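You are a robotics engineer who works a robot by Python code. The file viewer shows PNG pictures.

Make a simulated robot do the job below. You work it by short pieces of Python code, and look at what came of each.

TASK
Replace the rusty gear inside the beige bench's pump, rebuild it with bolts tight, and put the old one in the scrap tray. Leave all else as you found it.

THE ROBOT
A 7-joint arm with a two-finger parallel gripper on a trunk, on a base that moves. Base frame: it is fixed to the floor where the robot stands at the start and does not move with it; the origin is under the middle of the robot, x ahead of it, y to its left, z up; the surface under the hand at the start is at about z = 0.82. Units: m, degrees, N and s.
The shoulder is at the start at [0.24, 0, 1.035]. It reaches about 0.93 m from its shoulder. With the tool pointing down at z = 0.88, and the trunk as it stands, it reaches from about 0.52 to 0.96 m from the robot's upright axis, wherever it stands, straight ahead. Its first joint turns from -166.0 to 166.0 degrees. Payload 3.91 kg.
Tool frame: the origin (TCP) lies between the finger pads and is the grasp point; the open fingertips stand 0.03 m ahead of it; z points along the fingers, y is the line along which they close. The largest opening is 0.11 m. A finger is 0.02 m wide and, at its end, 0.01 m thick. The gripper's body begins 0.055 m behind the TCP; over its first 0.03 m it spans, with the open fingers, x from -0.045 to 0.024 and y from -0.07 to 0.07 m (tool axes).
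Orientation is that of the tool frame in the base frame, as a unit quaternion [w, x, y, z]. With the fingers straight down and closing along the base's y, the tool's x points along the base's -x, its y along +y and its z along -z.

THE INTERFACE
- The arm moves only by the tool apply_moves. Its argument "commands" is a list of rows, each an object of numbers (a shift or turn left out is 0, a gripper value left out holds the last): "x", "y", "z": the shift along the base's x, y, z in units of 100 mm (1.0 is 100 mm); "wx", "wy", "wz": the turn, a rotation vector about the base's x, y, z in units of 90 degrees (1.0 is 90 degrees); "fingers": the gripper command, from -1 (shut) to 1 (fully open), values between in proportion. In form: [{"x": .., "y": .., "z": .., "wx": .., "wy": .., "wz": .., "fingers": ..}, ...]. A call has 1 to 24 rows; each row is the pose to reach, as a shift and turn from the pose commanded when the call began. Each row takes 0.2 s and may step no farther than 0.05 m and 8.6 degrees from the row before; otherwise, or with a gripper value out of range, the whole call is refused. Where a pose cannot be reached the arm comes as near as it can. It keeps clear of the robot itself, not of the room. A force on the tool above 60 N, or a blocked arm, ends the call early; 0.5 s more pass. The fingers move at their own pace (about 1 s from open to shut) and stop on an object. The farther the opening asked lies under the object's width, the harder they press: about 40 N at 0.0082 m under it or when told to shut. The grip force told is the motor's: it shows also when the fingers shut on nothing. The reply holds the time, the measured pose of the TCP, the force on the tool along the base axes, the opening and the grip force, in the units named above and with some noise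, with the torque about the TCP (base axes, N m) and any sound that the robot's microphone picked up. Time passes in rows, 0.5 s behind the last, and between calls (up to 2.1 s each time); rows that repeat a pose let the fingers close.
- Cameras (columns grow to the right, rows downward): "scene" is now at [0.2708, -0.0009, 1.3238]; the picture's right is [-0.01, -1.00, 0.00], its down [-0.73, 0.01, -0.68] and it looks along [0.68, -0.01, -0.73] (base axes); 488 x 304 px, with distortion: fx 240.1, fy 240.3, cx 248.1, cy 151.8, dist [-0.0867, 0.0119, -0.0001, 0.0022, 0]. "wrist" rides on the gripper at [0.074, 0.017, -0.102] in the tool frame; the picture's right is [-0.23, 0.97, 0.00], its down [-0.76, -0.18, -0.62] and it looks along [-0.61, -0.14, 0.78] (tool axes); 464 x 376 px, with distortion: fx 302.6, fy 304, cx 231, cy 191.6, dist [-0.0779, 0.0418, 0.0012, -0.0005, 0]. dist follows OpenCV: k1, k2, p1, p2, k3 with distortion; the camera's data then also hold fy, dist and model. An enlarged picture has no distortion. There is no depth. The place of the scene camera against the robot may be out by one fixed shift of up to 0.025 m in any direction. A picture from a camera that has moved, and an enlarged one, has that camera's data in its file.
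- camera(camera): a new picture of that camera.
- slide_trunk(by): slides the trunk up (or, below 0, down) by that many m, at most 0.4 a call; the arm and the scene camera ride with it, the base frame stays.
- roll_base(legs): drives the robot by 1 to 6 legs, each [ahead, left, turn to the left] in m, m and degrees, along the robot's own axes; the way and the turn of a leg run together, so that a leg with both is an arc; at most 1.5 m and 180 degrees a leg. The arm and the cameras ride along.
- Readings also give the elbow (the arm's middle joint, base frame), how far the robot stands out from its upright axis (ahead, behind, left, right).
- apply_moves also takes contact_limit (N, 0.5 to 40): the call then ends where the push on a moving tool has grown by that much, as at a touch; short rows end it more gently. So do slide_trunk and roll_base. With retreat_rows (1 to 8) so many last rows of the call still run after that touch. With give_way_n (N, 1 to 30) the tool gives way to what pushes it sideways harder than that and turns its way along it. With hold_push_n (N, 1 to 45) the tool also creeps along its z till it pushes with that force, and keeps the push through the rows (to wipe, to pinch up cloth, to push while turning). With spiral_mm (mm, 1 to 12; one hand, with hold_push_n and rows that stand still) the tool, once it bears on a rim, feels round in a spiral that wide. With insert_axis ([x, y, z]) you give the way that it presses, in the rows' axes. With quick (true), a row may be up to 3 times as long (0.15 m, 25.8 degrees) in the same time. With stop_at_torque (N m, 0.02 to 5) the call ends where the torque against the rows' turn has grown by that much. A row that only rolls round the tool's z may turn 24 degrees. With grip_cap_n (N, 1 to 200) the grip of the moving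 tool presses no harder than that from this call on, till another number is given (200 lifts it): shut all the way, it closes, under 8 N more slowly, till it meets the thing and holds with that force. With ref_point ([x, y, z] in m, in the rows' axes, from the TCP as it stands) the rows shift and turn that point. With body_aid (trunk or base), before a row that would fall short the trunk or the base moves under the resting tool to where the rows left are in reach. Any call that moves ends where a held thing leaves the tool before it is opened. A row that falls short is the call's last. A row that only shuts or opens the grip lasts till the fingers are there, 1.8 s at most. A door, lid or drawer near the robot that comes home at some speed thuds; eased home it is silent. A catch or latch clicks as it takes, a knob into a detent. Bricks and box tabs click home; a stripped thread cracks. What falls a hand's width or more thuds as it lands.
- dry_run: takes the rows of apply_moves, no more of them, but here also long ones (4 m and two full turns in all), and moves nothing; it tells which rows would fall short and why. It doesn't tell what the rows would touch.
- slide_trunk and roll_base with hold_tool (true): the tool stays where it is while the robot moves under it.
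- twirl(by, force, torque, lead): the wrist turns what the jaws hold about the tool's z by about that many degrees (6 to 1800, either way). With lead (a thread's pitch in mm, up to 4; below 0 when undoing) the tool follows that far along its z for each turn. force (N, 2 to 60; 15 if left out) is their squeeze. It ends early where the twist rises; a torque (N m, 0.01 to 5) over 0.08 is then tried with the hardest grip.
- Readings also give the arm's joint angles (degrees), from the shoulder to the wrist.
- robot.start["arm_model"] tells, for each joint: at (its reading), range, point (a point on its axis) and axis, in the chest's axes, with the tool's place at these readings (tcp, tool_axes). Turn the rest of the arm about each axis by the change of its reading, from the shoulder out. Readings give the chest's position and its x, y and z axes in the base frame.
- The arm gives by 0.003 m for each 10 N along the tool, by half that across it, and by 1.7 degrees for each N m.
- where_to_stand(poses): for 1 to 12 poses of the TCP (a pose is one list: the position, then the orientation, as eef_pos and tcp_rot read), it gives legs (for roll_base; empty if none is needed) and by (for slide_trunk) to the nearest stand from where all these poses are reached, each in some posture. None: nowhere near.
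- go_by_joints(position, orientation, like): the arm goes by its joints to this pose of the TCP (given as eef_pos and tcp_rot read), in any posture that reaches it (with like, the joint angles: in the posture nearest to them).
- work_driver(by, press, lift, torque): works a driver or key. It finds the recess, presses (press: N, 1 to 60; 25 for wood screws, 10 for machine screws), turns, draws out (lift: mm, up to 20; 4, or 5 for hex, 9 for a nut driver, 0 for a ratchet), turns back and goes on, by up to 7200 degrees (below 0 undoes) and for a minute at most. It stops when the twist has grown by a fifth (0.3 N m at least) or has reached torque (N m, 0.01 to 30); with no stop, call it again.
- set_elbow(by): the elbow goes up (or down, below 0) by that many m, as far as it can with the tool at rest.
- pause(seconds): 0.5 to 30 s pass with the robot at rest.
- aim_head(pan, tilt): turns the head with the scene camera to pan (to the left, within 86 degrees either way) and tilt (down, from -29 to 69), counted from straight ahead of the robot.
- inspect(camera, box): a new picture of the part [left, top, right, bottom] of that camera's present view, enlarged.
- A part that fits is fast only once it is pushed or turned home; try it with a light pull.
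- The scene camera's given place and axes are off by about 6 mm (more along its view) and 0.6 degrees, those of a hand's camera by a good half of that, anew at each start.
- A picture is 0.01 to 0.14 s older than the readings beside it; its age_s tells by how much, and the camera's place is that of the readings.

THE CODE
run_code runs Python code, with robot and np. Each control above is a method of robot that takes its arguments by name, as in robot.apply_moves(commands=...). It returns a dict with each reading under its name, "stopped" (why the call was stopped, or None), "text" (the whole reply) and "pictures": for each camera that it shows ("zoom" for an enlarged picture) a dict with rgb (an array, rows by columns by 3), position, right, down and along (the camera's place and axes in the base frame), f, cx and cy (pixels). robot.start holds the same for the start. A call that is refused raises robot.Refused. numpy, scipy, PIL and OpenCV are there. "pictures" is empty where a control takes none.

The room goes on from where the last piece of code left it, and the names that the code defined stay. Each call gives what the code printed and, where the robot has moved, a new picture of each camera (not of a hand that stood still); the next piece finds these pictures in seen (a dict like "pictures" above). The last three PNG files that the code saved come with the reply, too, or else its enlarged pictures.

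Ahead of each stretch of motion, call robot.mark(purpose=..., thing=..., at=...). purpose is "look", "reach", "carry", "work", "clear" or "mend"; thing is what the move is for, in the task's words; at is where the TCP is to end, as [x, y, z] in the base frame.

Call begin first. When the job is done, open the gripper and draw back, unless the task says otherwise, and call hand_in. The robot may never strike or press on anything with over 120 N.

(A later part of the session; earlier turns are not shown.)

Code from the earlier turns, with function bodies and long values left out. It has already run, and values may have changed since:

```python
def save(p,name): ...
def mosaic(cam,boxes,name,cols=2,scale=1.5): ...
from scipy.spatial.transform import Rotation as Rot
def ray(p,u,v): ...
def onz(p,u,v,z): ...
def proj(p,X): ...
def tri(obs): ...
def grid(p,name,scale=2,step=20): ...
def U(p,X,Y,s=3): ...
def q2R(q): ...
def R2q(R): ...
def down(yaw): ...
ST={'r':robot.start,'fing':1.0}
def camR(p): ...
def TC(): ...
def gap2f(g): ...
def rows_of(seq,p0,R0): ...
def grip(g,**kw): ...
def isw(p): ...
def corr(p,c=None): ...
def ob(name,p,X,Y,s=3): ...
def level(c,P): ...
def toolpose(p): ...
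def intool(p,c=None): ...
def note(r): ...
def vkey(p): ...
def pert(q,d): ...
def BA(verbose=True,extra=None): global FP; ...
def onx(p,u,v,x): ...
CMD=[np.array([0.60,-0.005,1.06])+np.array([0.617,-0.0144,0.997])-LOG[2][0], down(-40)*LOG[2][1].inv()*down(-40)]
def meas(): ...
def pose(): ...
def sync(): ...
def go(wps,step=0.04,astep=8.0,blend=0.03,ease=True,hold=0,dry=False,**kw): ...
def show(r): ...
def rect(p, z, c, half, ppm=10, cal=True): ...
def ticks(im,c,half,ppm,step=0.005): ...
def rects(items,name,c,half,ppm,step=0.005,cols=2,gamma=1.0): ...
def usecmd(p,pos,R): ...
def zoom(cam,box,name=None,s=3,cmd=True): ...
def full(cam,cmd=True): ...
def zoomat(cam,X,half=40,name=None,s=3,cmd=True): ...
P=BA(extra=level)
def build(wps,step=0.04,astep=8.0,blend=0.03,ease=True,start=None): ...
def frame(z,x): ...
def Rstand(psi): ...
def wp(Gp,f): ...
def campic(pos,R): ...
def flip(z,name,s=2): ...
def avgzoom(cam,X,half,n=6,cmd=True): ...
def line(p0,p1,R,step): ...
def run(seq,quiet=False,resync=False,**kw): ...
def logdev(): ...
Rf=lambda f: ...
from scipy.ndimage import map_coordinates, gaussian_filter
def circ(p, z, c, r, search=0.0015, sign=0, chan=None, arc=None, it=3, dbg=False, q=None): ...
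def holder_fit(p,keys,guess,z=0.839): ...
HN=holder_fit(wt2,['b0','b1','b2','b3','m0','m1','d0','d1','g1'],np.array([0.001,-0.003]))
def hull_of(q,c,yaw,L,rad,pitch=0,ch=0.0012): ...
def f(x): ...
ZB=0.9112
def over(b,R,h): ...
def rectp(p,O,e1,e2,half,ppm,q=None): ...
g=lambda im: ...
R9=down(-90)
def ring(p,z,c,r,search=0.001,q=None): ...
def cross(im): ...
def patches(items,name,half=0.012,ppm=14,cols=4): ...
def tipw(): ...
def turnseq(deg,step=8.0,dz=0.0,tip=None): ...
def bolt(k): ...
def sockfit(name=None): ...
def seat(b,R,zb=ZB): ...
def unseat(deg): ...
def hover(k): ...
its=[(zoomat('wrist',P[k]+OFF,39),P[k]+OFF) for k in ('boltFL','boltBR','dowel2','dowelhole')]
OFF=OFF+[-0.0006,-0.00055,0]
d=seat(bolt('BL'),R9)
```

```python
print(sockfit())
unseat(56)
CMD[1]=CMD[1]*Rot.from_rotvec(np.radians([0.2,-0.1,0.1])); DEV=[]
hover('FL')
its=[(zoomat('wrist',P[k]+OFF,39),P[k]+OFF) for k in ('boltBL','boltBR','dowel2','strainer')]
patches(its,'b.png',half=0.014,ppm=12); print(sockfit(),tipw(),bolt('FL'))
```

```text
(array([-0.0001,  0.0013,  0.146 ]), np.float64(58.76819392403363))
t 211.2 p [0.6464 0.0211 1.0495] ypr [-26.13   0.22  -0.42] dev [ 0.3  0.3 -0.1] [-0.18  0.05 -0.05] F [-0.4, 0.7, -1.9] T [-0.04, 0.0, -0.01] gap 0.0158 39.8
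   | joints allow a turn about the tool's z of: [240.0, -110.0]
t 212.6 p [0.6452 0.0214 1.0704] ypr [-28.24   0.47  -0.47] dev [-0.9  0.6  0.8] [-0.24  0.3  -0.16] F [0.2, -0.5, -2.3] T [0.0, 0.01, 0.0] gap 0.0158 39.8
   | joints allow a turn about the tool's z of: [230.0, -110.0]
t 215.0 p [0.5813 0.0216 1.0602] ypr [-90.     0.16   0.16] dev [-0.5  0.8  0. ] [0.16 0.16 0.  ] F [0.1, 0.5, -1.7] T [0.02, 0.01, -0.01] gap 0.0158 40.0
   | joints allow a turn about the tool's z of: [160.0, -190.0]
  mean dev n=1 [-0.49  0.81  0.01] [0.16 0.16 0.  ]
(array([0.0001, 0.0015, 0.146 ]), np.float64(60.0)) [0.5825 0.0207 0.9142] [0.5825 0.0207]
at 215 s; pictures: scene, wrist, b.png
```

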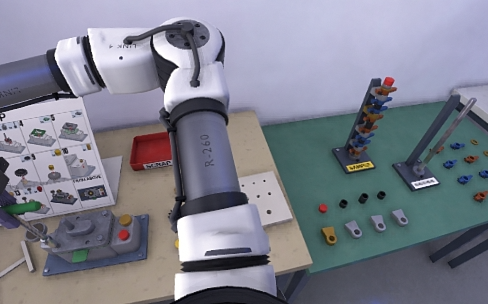

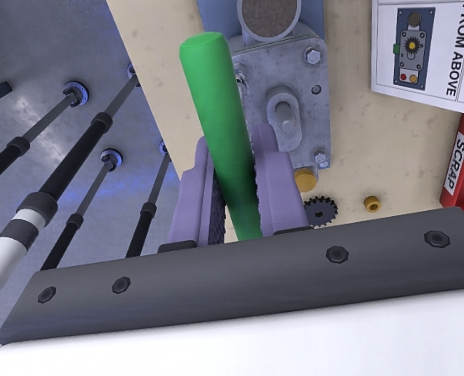

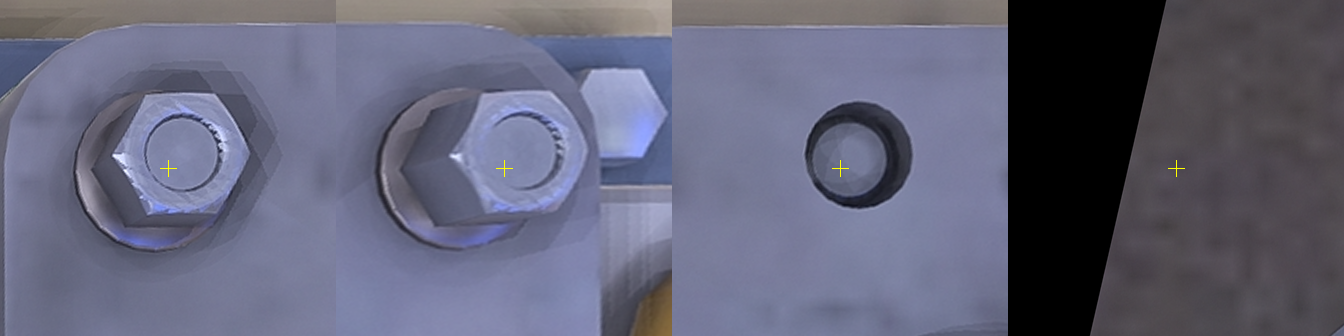

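```python
OFF=OFF+[0.0013,-0.0013,0]; TIPW=np.array([0.0001,0.0014,0.146])
robot.mark(purpose="work",thing="front left cover bolt: loosen it",at=list(over(bolt('FL'),R9,-0.007)))
d=seat(bolt('FL'),R9)
if d>0.005:
    r=run(turnseq(8,3),stop_at_torque=0.25); print(sockfit())
    unseat(56)
```

```text
t 216.7 p [0.5823 0.02   1.0564] ypr [-90.     0.16   0.16] dev [-0.1  0.7  0. ] [ 0.16  0.16 -0.  ] F [0.2, 0.1, 0.6] T [-0.02, 0.04, 0.0] gap 0.0158 39.6
   | joints allow a turn about the tool's z of: [160.0, -190.0] | stopped in row 6: the force on the tool changed by as much as was asked; the commanded pose now lies on the row's line, as far along as the tool got
depth 0.8
t 230.0 p [0.5834 0.0194 1.0492] ypr [-91.14   0.73   0.41] dev [ 1.1  0.1 -7.2] [ 0.41  0.73 -1.13] F [0.5, -0.3, -0.4] T [0.05, 0.0, -0.02] gap 0.0158 39.7
   | mean force: [-0.09, -0.26, 2.96] | joints allow a turn about the tool's z of: [160.0, -190.0] | the tool went since the first touch: [0.0016, 0.0001, -0.0072] | stopped in row 2: it sank and bears again, or is held from two sides; the commanded pose is now the measured one
depth 8.0 took 13.300000000000011
t 231.0 p [0.5838 0.0204 1.0497] ypr [-83.43   0.42   0.22] dev [0.2 1.1 0.5] [ 0.06  0.03 -0.86] F [0.0, 0.7, -0.6] T [-0.08, -0.04, -0.16] gap 0.0158 40.0
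   | joints allow a turn about the tool's z of: [170.0, -180.0]
(array([0.0002, 0.0011, 0.146 ]), np.float64(60.0))
t 232.8 p [0.5848 0.0212 1.0505] ypr [-26.82   0.83  -0.51] dev [0.5 1.8 1.1] [-0.27  0.48 -0.26] F [-1.1, 0.5, 0.0] T [0.07, 0.14, -0.02] gap 0.0158 39.9
   | joints allow a turn about the tool's z of: [230.0, -120.0]
t 234.3 p [0.5836 0.0214 1.0705] ypr [-29.18   0.39  -0.61] dev [-0.7  2.   1.1] [-0.39  0.04 -0.62] F [0.4, -0.7, -1.2] T [0.02, -0.01, -0.01] gap 0.0158 40.1
   | joints allow a turn about the tool's z of: [220.0, -120.0]
at 234 s; pictures: scene, wrist, 454_zoom.png, 456_zoom.png, 458_zoom.png
```

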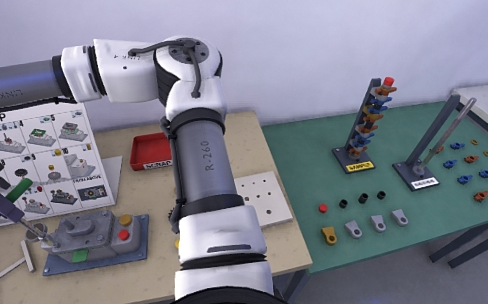

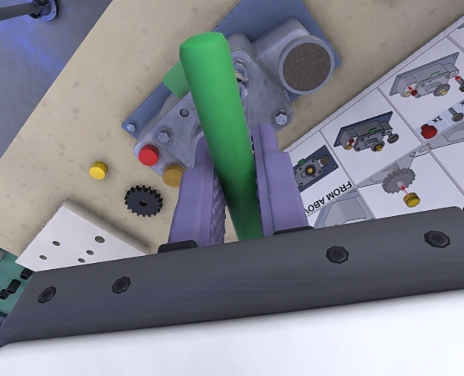

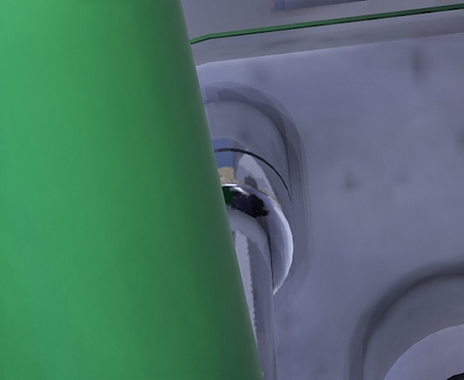

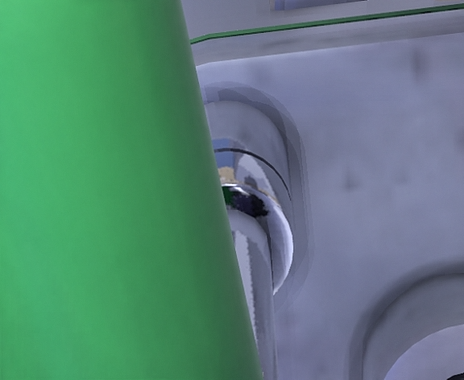

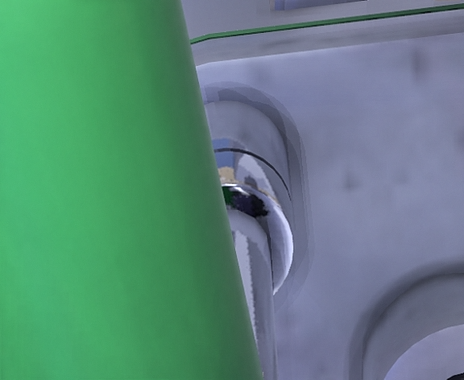

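```python
CMD[1]=CMD[1]*Rot.from_rotvec(np.radians([0.25,0,0.55])); DEV=[]
RW=down(-150); TIPW=np.array([0.0002,0.0011,0.146])
def overh(xy,R,z): return np.r_[xy,z]-R.apply(TIPW)
HG=HN['big']+np.array([0.001,-0.001])
robot.mark(purpose="carry",thing="T-handle wrench to the holder's hole",at=list(overh(HG,RW,0.824)))
p,R=pose()
r=go([(p+[-0.004,-0.01,0.012],down(-36),None),([0.578,-0.12,1.085],down(-80),None),(overh(HG+[-0.01,0.03],RW,0.90),down(-140),None),(overh(HG,RW,0.865),RW,None),(overh(HG,RW,0.847),RW,None)],step=0.035,blend=0.012); logdev()
wt2=zoom('wrist',[250,0,430,146]); wk2=zoomat('wrist',[*HG,0.85],39,'a.png',2)
HN2=holder_fit(wt2,['b0','b1','b2','m0','m1','d0','d1'],np.array([0.001,-0.004])); print(HN2['big'],sockfit(),tipw())
```

```text
t 238.1 p [ 0.6497 -0.3422  0.994 ] ypr [-150.09    0.19   -0.17] dev [0.6 3.3 1. ] [-0.17  0.19 -0.09] F [-0.1, -0.3, -1.3] T [0.0, -0.01, -0.01] gap 0.0158 39.9
   | joints allow a turn about the tool's z of: [140.0, -200.0]
  mean dev n=1 [0.57 3.34 1.  ] [-0.05 -0.25  0.09]
   b0 [ 1.36 -5.12] 7.22 0.049
   b1 [ 1.04 -4.9 ] 7.2 0.07
   b2 [ 0.76 -4.54] 7.2 0.065
   m0 [ 1.42 -4.71] 12.95 0.07
   m1 [ 1.   -4.46] 12.95 0.064
   d0 [ 0.76 -4.24] 8.76 0.081
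   d1 [ 0.44 -3.9 ] 8.75 0.072
  rot -0.5730906542792494 scale 0.9937336646083423
[ 0.6493 -0.3461] (array([0.0005, 0.0012, 0.146 ]), np.float64(60.0)) [ 0.6498 -0.3464  0.847 ]
at 238 s; pictures: scene, wrist, a.png
```

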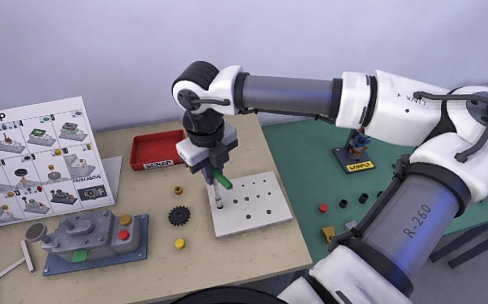

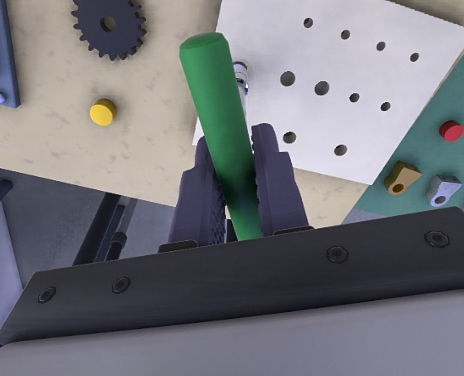

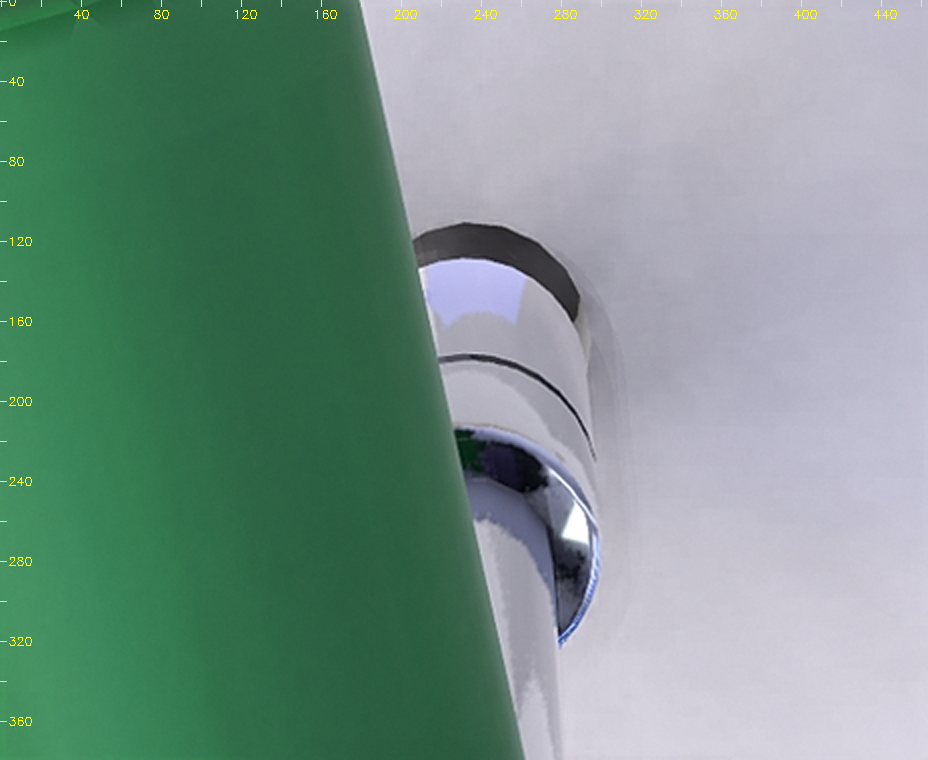

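```python
def arcfit(p,z,c,r,arc,sign,search=0.0012,q=None,chan=None):
    q=corr(p) if q is None else q
    im=np.asarray(p['rgb'],float); g=gaussian_filter(im.mean(2) if chan is None else im@np.array(chan,float),0.7)
    th=np.radians(np.concatenate([np.arange(a,b,2) for a,b in arc])); c=np.array(c[:2],float)
    def sc(cx,cy):
        o=0
        for dr,w in ((0.00012,1),(-0.00012,-1)):
            uv=proj(q,np.stack([cx+(r+dr)*np.cos(th),cy+(r+dr)*np.sin(th),np.full(len(th),z)],-1)); o=o+w*map_coordinates(g,[uv[:,1],uv[:,0]],order=1,mode='nearest')
        o=np.abs(o) if sign==0 else o*sign
        return np.mean(np.clip(o,-20,120))
    for s,n in ((search,25),(search/10,7)):
        m=max((sc(c[0]+a,c[1]+b),a,b) for a in np.linspace(-s,s,n) for b in np.linspace(-s,s,n)); c=c+m[1:]
    return c,round(m[0],1)
HN2=holder_fit(wt2,['b0','b1','b2','m0','m1','d0','d1'],np.array([0.001,-0.004]),z=0.8375); print(HN2['big'])
h=arcfit(wk2,0.8375,HN2['big'],0.0085,[(-35,45)],1); s_=arcfit(wk2,0.847,tipw(),0.008,[(-35,45)],-1); print(h,s_)
```

```text
b0 [ 1.23 -5.51] 7.27 0.053
   b1 [ 0.91 -5.47] 7.25 0.077
   b2 [ 0.65 -5.3 ] 7.24 0.063
   m0 [ 1.03 -5.11] 13.03 0.069
   m1 [ 0.62 -5.06] 13.02 0.066
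   d0 [ 0.39 -5.01] 8.82 0.087
   d1 [ 0.08 -4.86] 8.8 0.081
  rot -0.5718674464886038 scale 0.9994375147577216
[ 0.6491 -0.3467]
(array([ 0.6488, -0.3471]), np.float64(78.8)) (array([ 0.6495, -0.3465]), np.float64(101.9))
at 238 s; pictures: none, as the robot has not moved
```

```python
p,R=pose(); a=p+[-0.0006,-0.0005,-0.001]
r=run([(a,R,ST['fing'])]+line(a,a+[0,0,-0.028],R,0.003),contact_limit=4); print(tipw())
```

```text
t 240.8 p [ 0.6494 -0.3452  0.9693] ypr [-149.98    0.19   -0.17] dev [0.8 0.8 0. ] [-0.17  0.19  0.02] F [-0.1, -0.4, 0.9] T [0.0, -0.03, 0.03] gap 0.0158 40.0
   | joints allow a turn about the tool's z of: [140.0, -200.0] | stopped in row 11: the force on the tool changed by as much as was asked; the commanded pose now lies on the row's line, as far along as the tool got
[ 0.6492 -0.3469  0.8233]
at 241 s; pictures: scene, wrist
```

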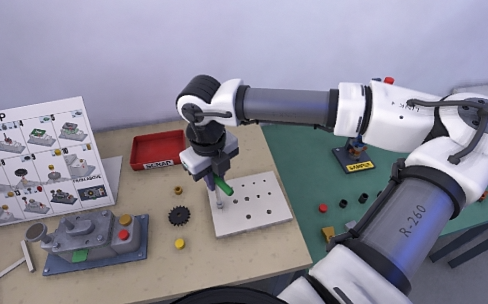

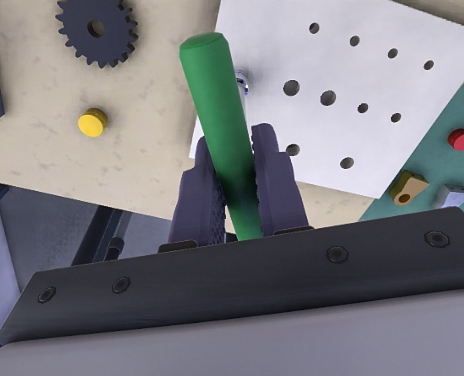

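```python
WPARK=pose()
robot.mark(purpose="clear",thing="T-handle wrench, parked in the holder",at=list(WPARK[0]+[0,0,0.055]))
grip(0.03); logdev()
OFF=np.array([-0.0002,-0.0012,0])
RB=down(-142)
robot.mark(purpose="reach",thing="front right cover bolt",at=[*bolt('FR'),0.935])
p,R=pose()
r=go([(p+[0,0,0.055],R,0.03),([0.62,-0.25,1.03],RB,0.022),([0.586,-0.10,0.99],RB,None),([*bolt('FR'),0.97],RB,None),([*bolt('FR'),0.953],RB,None)],step=0.04,blend=0.015); logdev()
wz=zoomat('wrist',[*bolt('FR'),ZB],39,'a.png',2)
print(ring(wz,ZB,bolt('FR'),0.0031,search=0.002),bolt('FR'))
its=[(wz,np.r_[bolt('FR'),ZB+0.0002])]+[(zoomat('wrist',P[k]+OFF,39),P[k]+OFF) for k in ('red','dowelhole','boltFL')]
patches(its,'b.png',half=0.014,ppm=12)
```

```text
t 241.7 p [ 0.6493 -0.3447  0.9693] ypr [-149.98    0.19   -0.17] dev [ 0.7  1.3 -0. ] [-0.17  0.19  0.02] F [-0.3, -0.8, 0.4] T [0.02, -0.02, -0.01] gap 0.0297 0.0
   | mean force: [0.34, -0.23, 0.0] | joints allow a turn about the tool's z of: [140.0, -200.0]
  mean dev n=2 [0.65 2.31 0.47] [-0.05 -0.25  0.04]
t 244.1 p [ 0.5838 -0.0762  0.9523] ypr [-142.08    0.11   -0.04] dev [ 0.2  2.4 -0.7] [-0.04  0.11 -0.08] F [-0.3, 0.3, -0.3] T [-0.04, 0.02, 0.0] gap 0.0216 0.0
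   | joints allow a turn about the tool's z of: [110.0, -230.0]
  mean dev n=3 [0.5  2.33 0.07] [-0.02 -0.2   0.05]
(array([ 0.5832, -0.0791]), np.float64(9.818876844380203)) [ 0.5836 -0.0786]
at 244 s; pictures: scene, wrist, a.png, b.png
```

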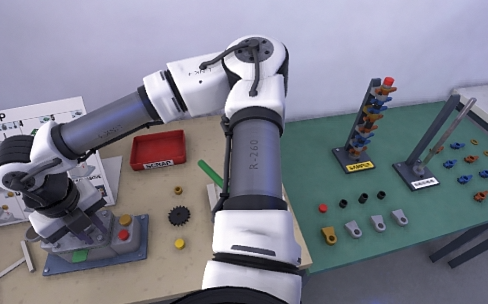

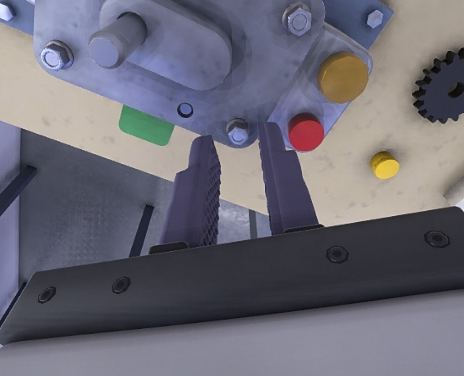

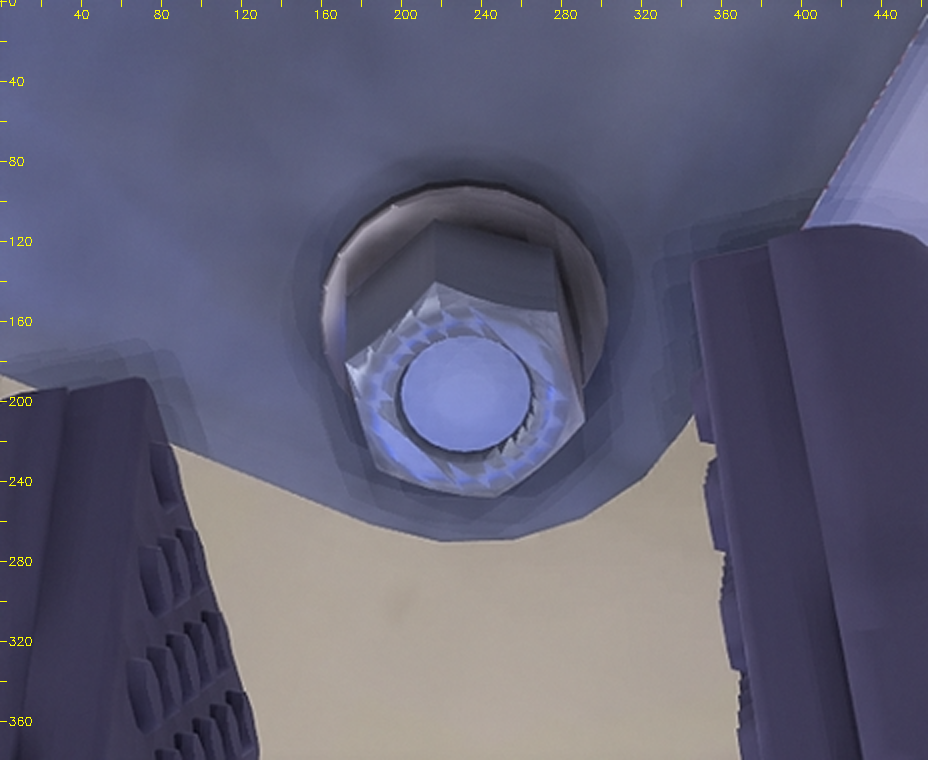

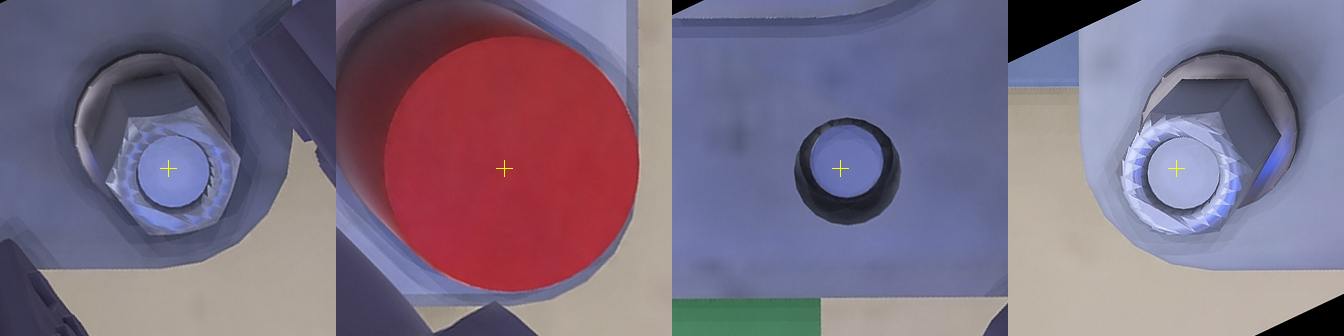

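```python
OFF=np.array([-0.0006,-0.0017,0])
r=go([([*bolt('FR'),0.948],RB,0.018),([*bolt('FR'),0.9358],RB,None)],step=0.006,blend=0,contact_limit=4)
wz0=zoomat('wrist',[*bolt('FR'),ZB],39,'a.png',2)
robot.mark(purpose="work",thing="front right cover bolt: unscrew it",at=[*bolt('FR'),0.945])
PRE=pose()
r=note(robot.twirl(by=-360,force=15,lead=-1.0)); show(r); print(r['joint angles'])
```

```text
t 245.3 p [ 0.5826 -0.0777  0.9352] ypr [-142.08   -0.36    0.  ] dev [-0.6  1.4 -0.6] [ 0.   -0.36 -0.08] F [1.0, -0.8, -0.2] T [0.03, -0.04, 0.02] gap 0.0176 0.0
   | joints allow a turn about the tool's z of: [110.0, -230.0]
t 267.2 p [ 0.5837 -0.0765  0.9376] ypr [38.43 -0.14  0.29] dev [0.5 2.6 1.8] [   0.22    0.46 -179.57] F [-0.1, -0.3, -0.1] T [0.0, 0.01, -0.02] gap 0.016 0.1
   | mean force: [0.01, -0.14, 0.22] | fingers rolled: -360.0 | strokes: 3
[22.1, 98.8, -93.1, 126.4, -84.9, 82.2, -114.4]
at 267 s; pictures: scene, wrist, a.png
```

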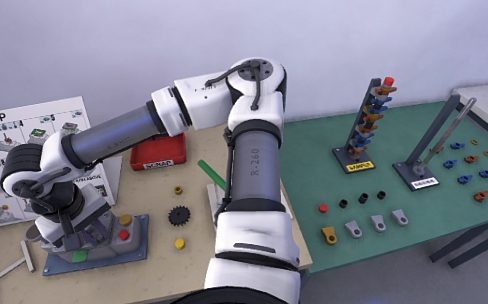

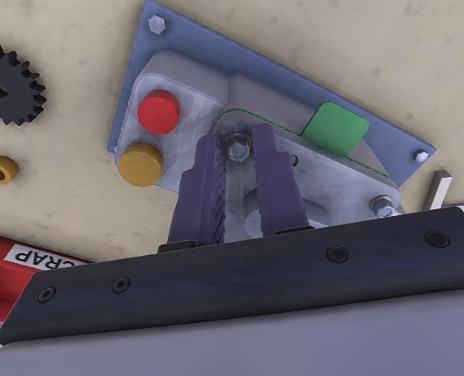

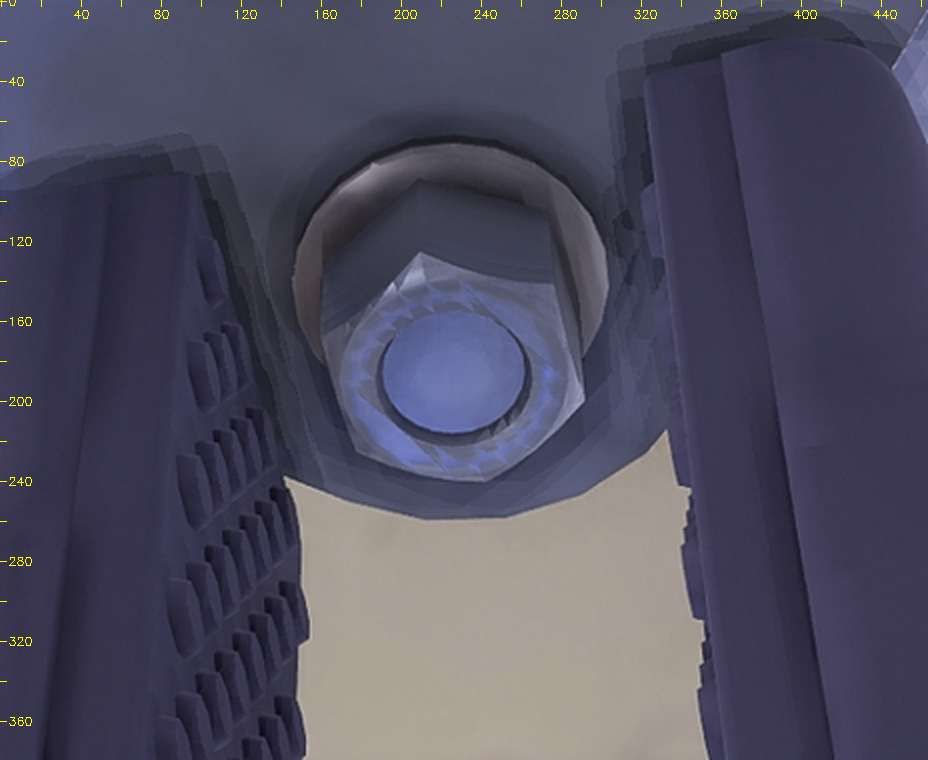

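```python
CMD[0]=PRE[0]+[0,0,0.001]; CMD[1]=down(38.2)
wz=zoomat('wrist',[*bolt('FR'),ZB],39,'a.png',2)
its=[(wz,np.r_[bolt('FR'),ZB+0.0012])]+[(zoomat('wrist',P[k]+OFF,39),P[k]+OFF) for k in ('red','dowelhole','boltFL')]
patches(its,'b.png',half=0.014,ppm=12)
sb=zoomat('scene',[*bolt('FR'),0.91],40,'c.png',2)
```

```text
at 267 s; pictures: a.png, b.png, c.png
```

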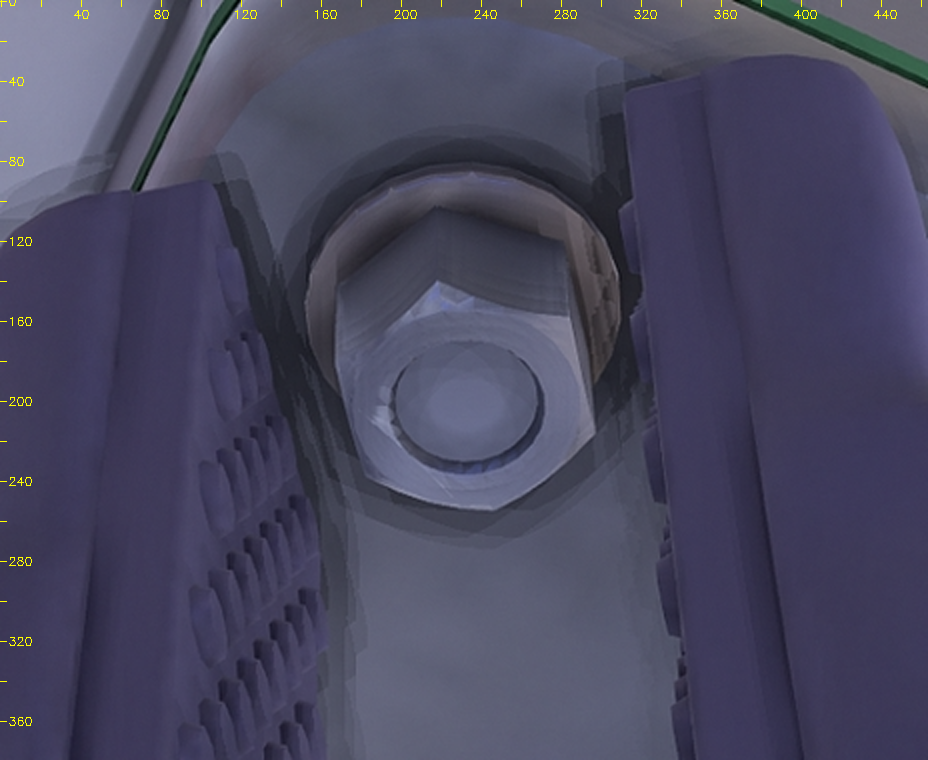

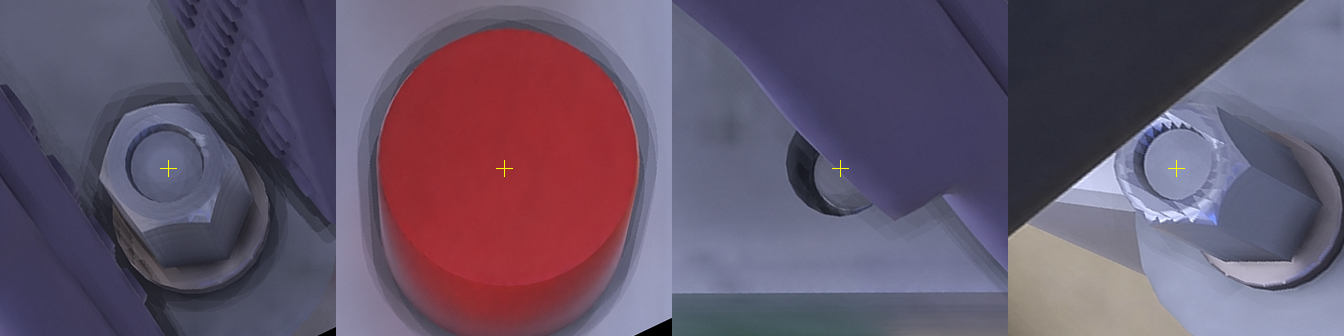

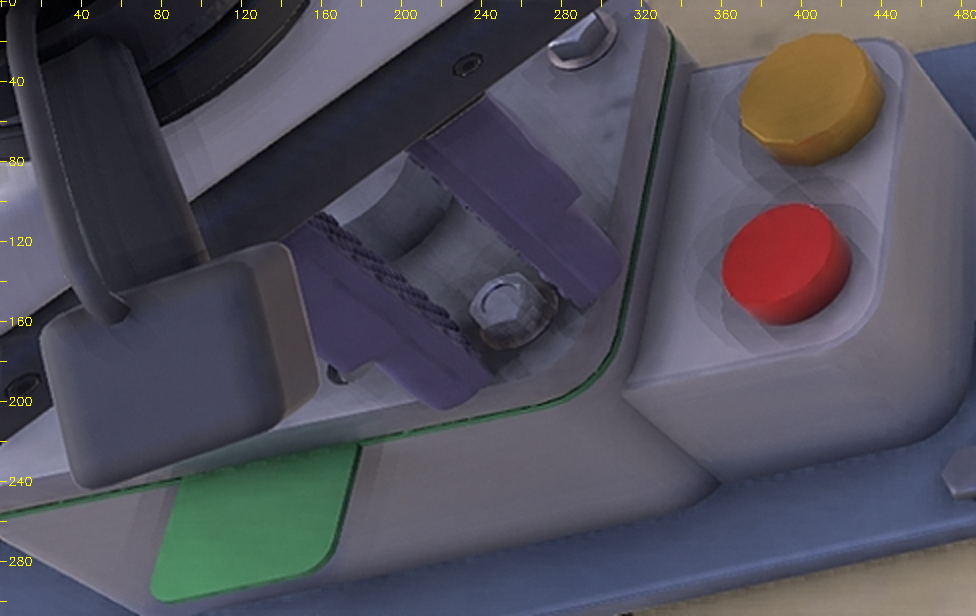

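```python
r=note(robot.twirl(by=-1800,force=15,lead=-1.0)); show(r); print(r['joint angles'])
```

```text
t 331.9 p [ 0.5832 -0.0774  0.9392] ypr [69.38  0.67 -0.04] dev [0.  1.7 2.4] [ 0.14  0.66 31.18] F [-0.3, 0.6, -0.1] T [-0.02, 0.03, 0.01] gap 0.016 0.1
   | mean force: [0.08, -0.03, -0.13] | fingers rolled: -930.0 | strokes: 6
[22.2, 99.3, -93.0, 126.1, -83.6, 82.0, -146.2]
at 332 s; pictures: scene, wrist
```

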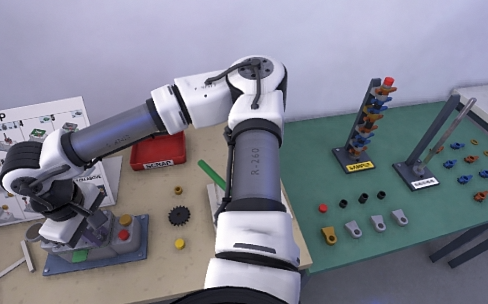

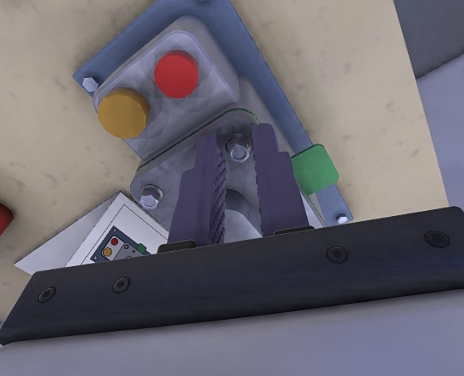

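```python
CMD[0]=PRE[0]+[0,0,0.0036]; CMD[1]=down(69.3)*Rot.from_rotvec(np.radians([-0.1,0,0]))
wz=zoomat('wrist',[*bolt('FR'),ZB+0.003],39,'a.png',2)
its=[(wz,np.r_[bolt('FR'),ZB+0.0038])]+[(zoomat('wrist',P[k]+OFF,39),P[k]+OFF) for k in ('red','brass','boltBR')]
patches(its,'b.png',half=0.014,ppm=12)
sb=zoomat('scene',[*bolt('FR'),0.91],40,'c.png',2)
print(robot.dry_run(commands=[dict(wz=-24*(i+1)/90) for i in range(13)])['text'])
```

```text
every row is in reach
at 332 s; pictures: scene, wrist, a.png, b.png, c.png
```

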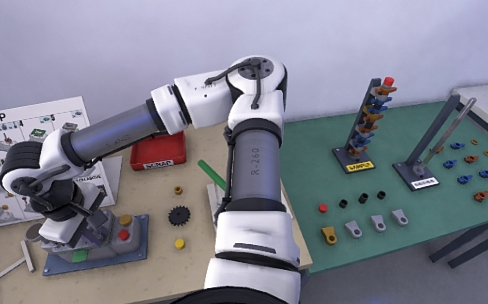

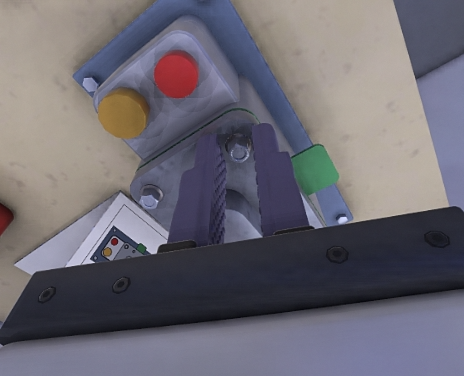

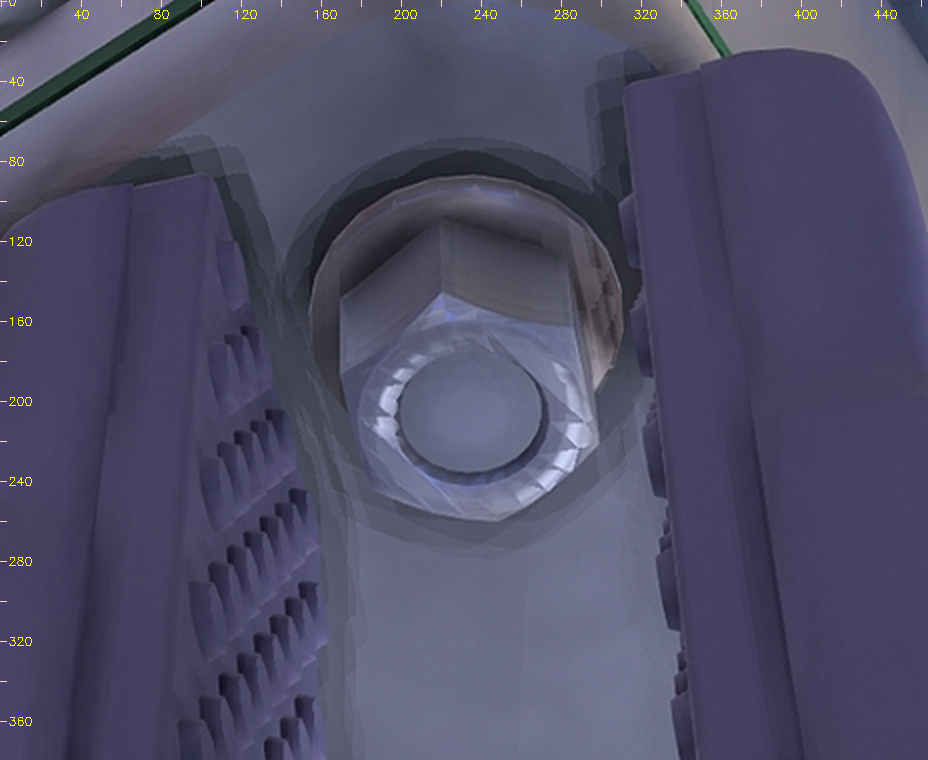

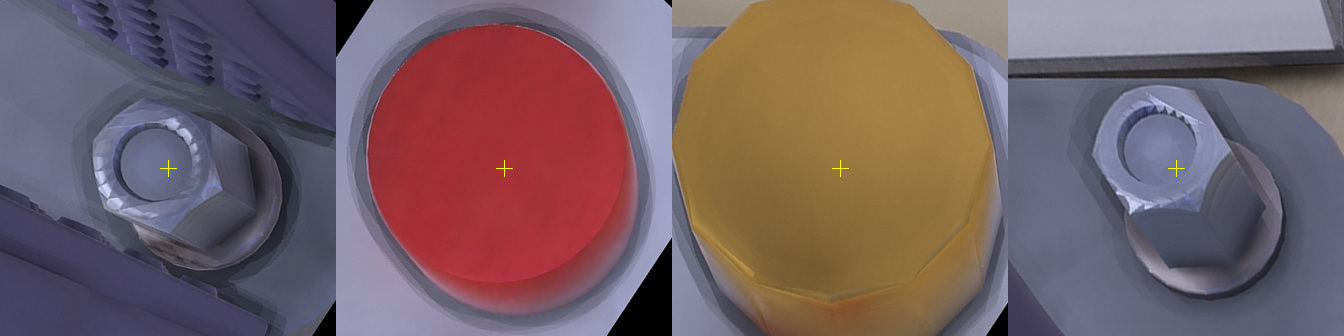

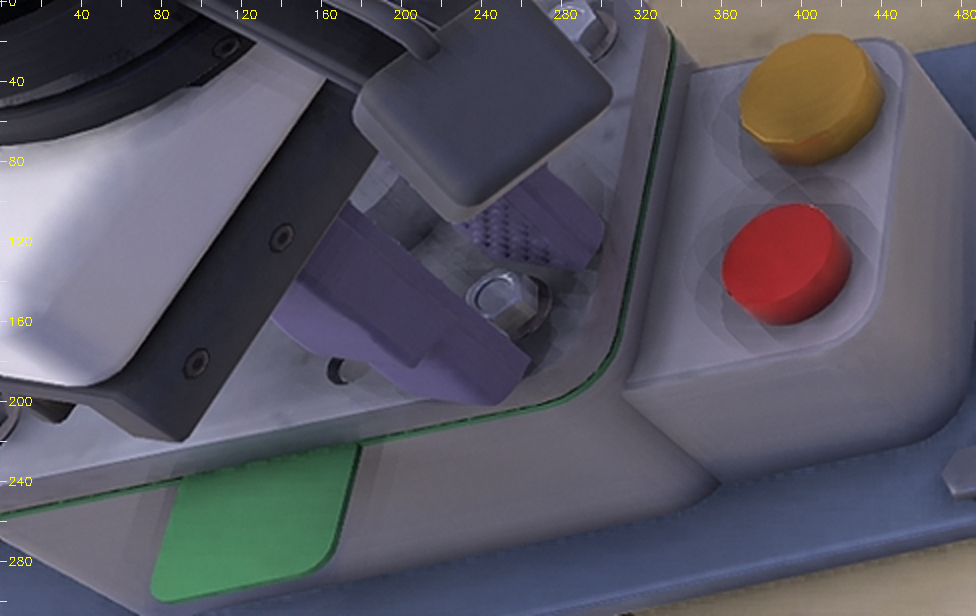

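```python
def spin(deg,dz=0.0,f=None,dxy=(0,0),step=23.5):
    p,R=pose(); n=int(np.ceil(abs(deg)/step)); f=ST['fing'] if f is None else f
    return [(p+np.array([dxy[0],dxy[1],dz])*i/n,Rot.from_euler('z',deg*i/n,degrees=True)*R,f) for i in range(1,n+1)]
def runq(seq,**kw):
    try: return run(seq,**kw)
    except robot.Refused as e:
        if not ST.get('told'): print('refused:',e); ST['told']=True
        return run(seq,quick=True,**kw)
def bolt_in_tool(z_head):
    p,R=pose(); w=zoomat('wrist',[p[0],p[1],z_head],39); c,s=ring(w,z_head,p[:2],0.0031,search=0.0025); return c-p[:2],w
TURN={'FR':68+1290}
print('here',bolt_in_tool(ZB+TURN['FR']/360e3)[0]*1000)
r=runq(spin(-300)); print(r['joint angles'])
print('there',bolt_in_tool(ZB+TURN['FR']/360e3)[0]*1000)
```

```text
here [0.3571 1.1756]
t 334.9 p [ 0.5834 -0.0777  0.9396] ypr [129.18   0.09  -0.46] dev [0.2 1.4 0.2] [-0.4   0.02 -0.12] F [-0.2, 0.1, 0.2] T [-0.01, 0.02, 0.03] gap 0.0181 0.0
   | joints allow a turn about the tool's z of: [20.0, -320.0]
[21.2, 107.8, -97.3, 126.1, -79.2, 74.2, 153.2]
there [-0.5655  0.8185]
at 335 s; pictures: scene, wrist, 525_zoom.png, 529_zoom.png
```

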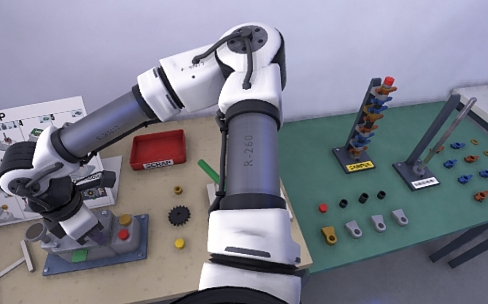

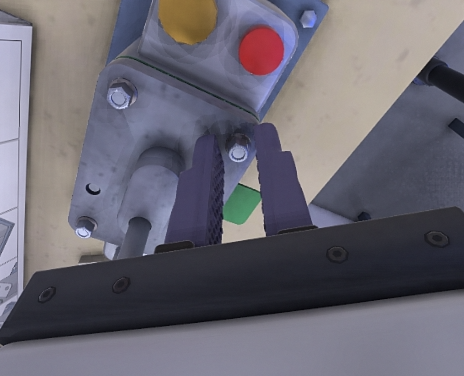

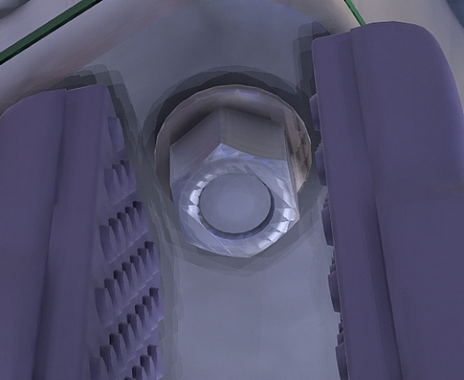

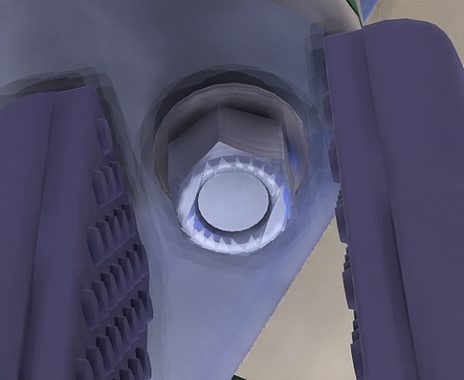

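```python
F_SH=gap2f(0.006); F_OP=gap2f(0.0165)
def brief(r): print('  z',round(meas()[0][2],4),'F',r.get('mean force',r['force']),'Tz',r['ft_torque'][2],'gap',r['finger_gap'],r['finger_force'],'j7',r['joint angles'][6],r['stopped'] or '',r.get('heard',''))
def stroke_out(k,deg=300,pull=0.0012):
    p,R=pose(); sq=[(p,R,F_SH)]+spin(deg,dz=deg/360e3,f=F_SH)
    if pull:
        a,Ra,_=sq[-1]; sq+=[(a+[0,0,pull],Ra,F_SH)]*3
    r=runq(sq,quiet=True); brief(r); TURN[k]+=deg; return r
def back(deg,dz):
    p,R=pose(); r=runq([(p,R,F_OP)]+spin(deg,dz=dz,f=F_OP),quiet=True); return r
p,R=pose(); run([(p+[0,0,0.0009],R,F_OP)],quiet=True)
for i in range(8):
    r=stroke_out('FR')
    if r['stopped'] or r['mean force'][2]>-1.2 or not 0.008<r['finger_gap']<0.0105: break
    back(-300,-0.0012)
print(TURN)
wz=zoomat('wrist',pose()[0]+[0,0,-0.024],39,'a.png',2)
sb=zoomat('scene',[*bolt('FR'),0.91],40,'c.png',2)
```

```text
z 0.9415 F [-0.28, -0.25, -0.06] Tz -0.02 gap 0.0089 25.9 j7 -145.7  
{'FR': 1658}
at 340 s; pictures: scene, wrist, a.png, c.png
```

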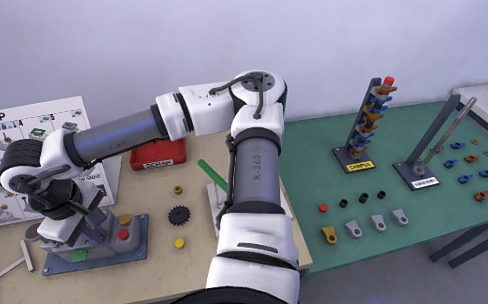

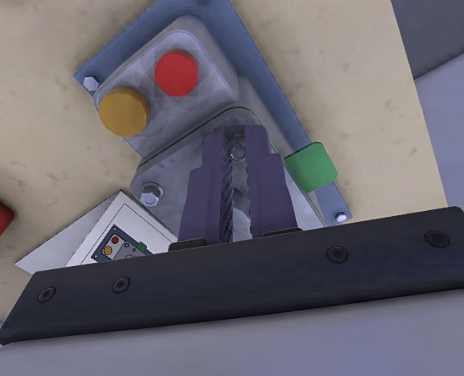

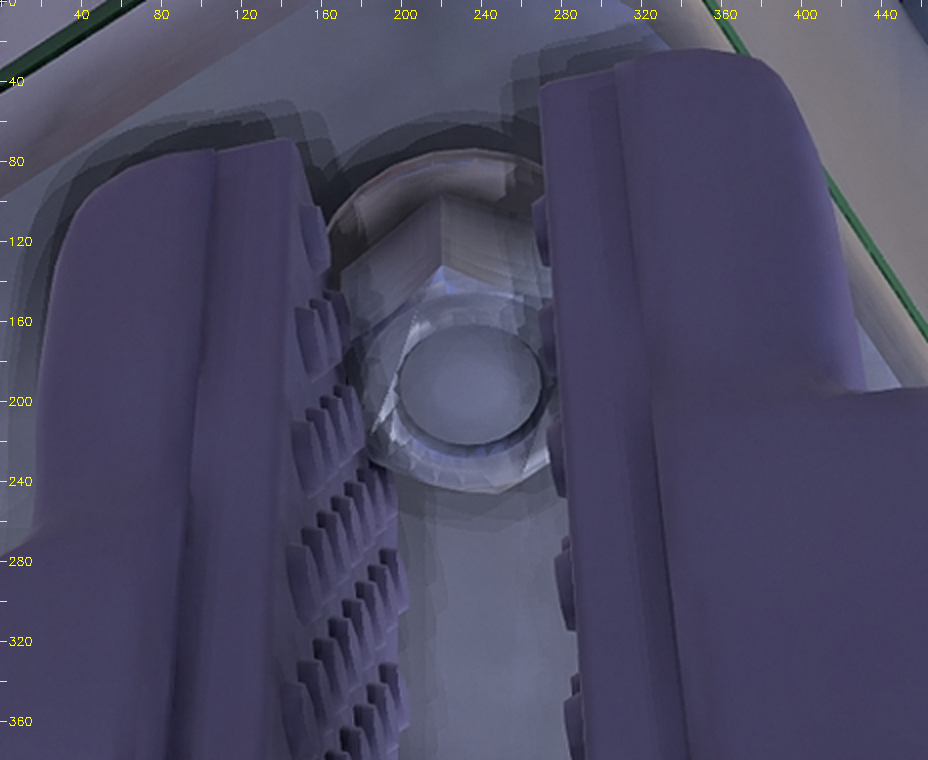

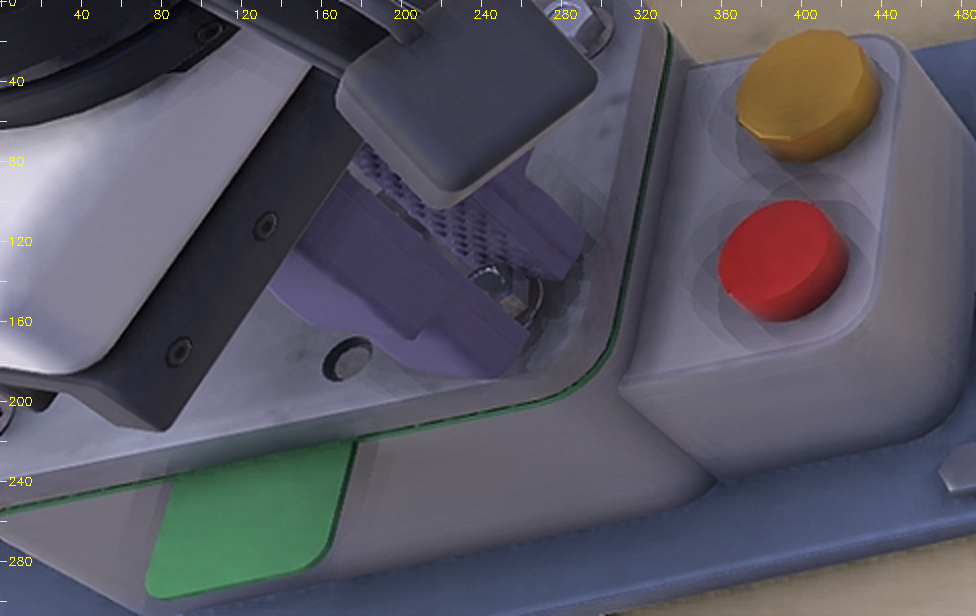

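```python
robot.mark(purpose="carry",thing="front right cover bolt to the holder",at=[*HN2['b3'],0.885])
p,R=pose(); PB=p.copy()
r=run(line(p,p+[0,0,0.03],R,0.005),contact_limit=4)
wz=zoomat('wrist',pose()[0]+[0,0,-0.034],45,'a.png',2)
sb=zoomat('scene',[*bolt('FR'),0.92],40,'c.png',2)
```

```text
t 341.5 p [ 0.5824 -0.0772  0.9721] ypr [69.22  0.76 -0.11] dev [-0.8  1.9 -0.2] [-0.14  0.67 -0.08] F [-0.1, -0.6, -0.1] T [0.03, -0.01, -0.01] gap 0.0089 25.4
   | joints allow a turn about the tool's z of: [320.0, -20.0]
at 342 s; pictures: scene, wrist, a.png, c.png
```

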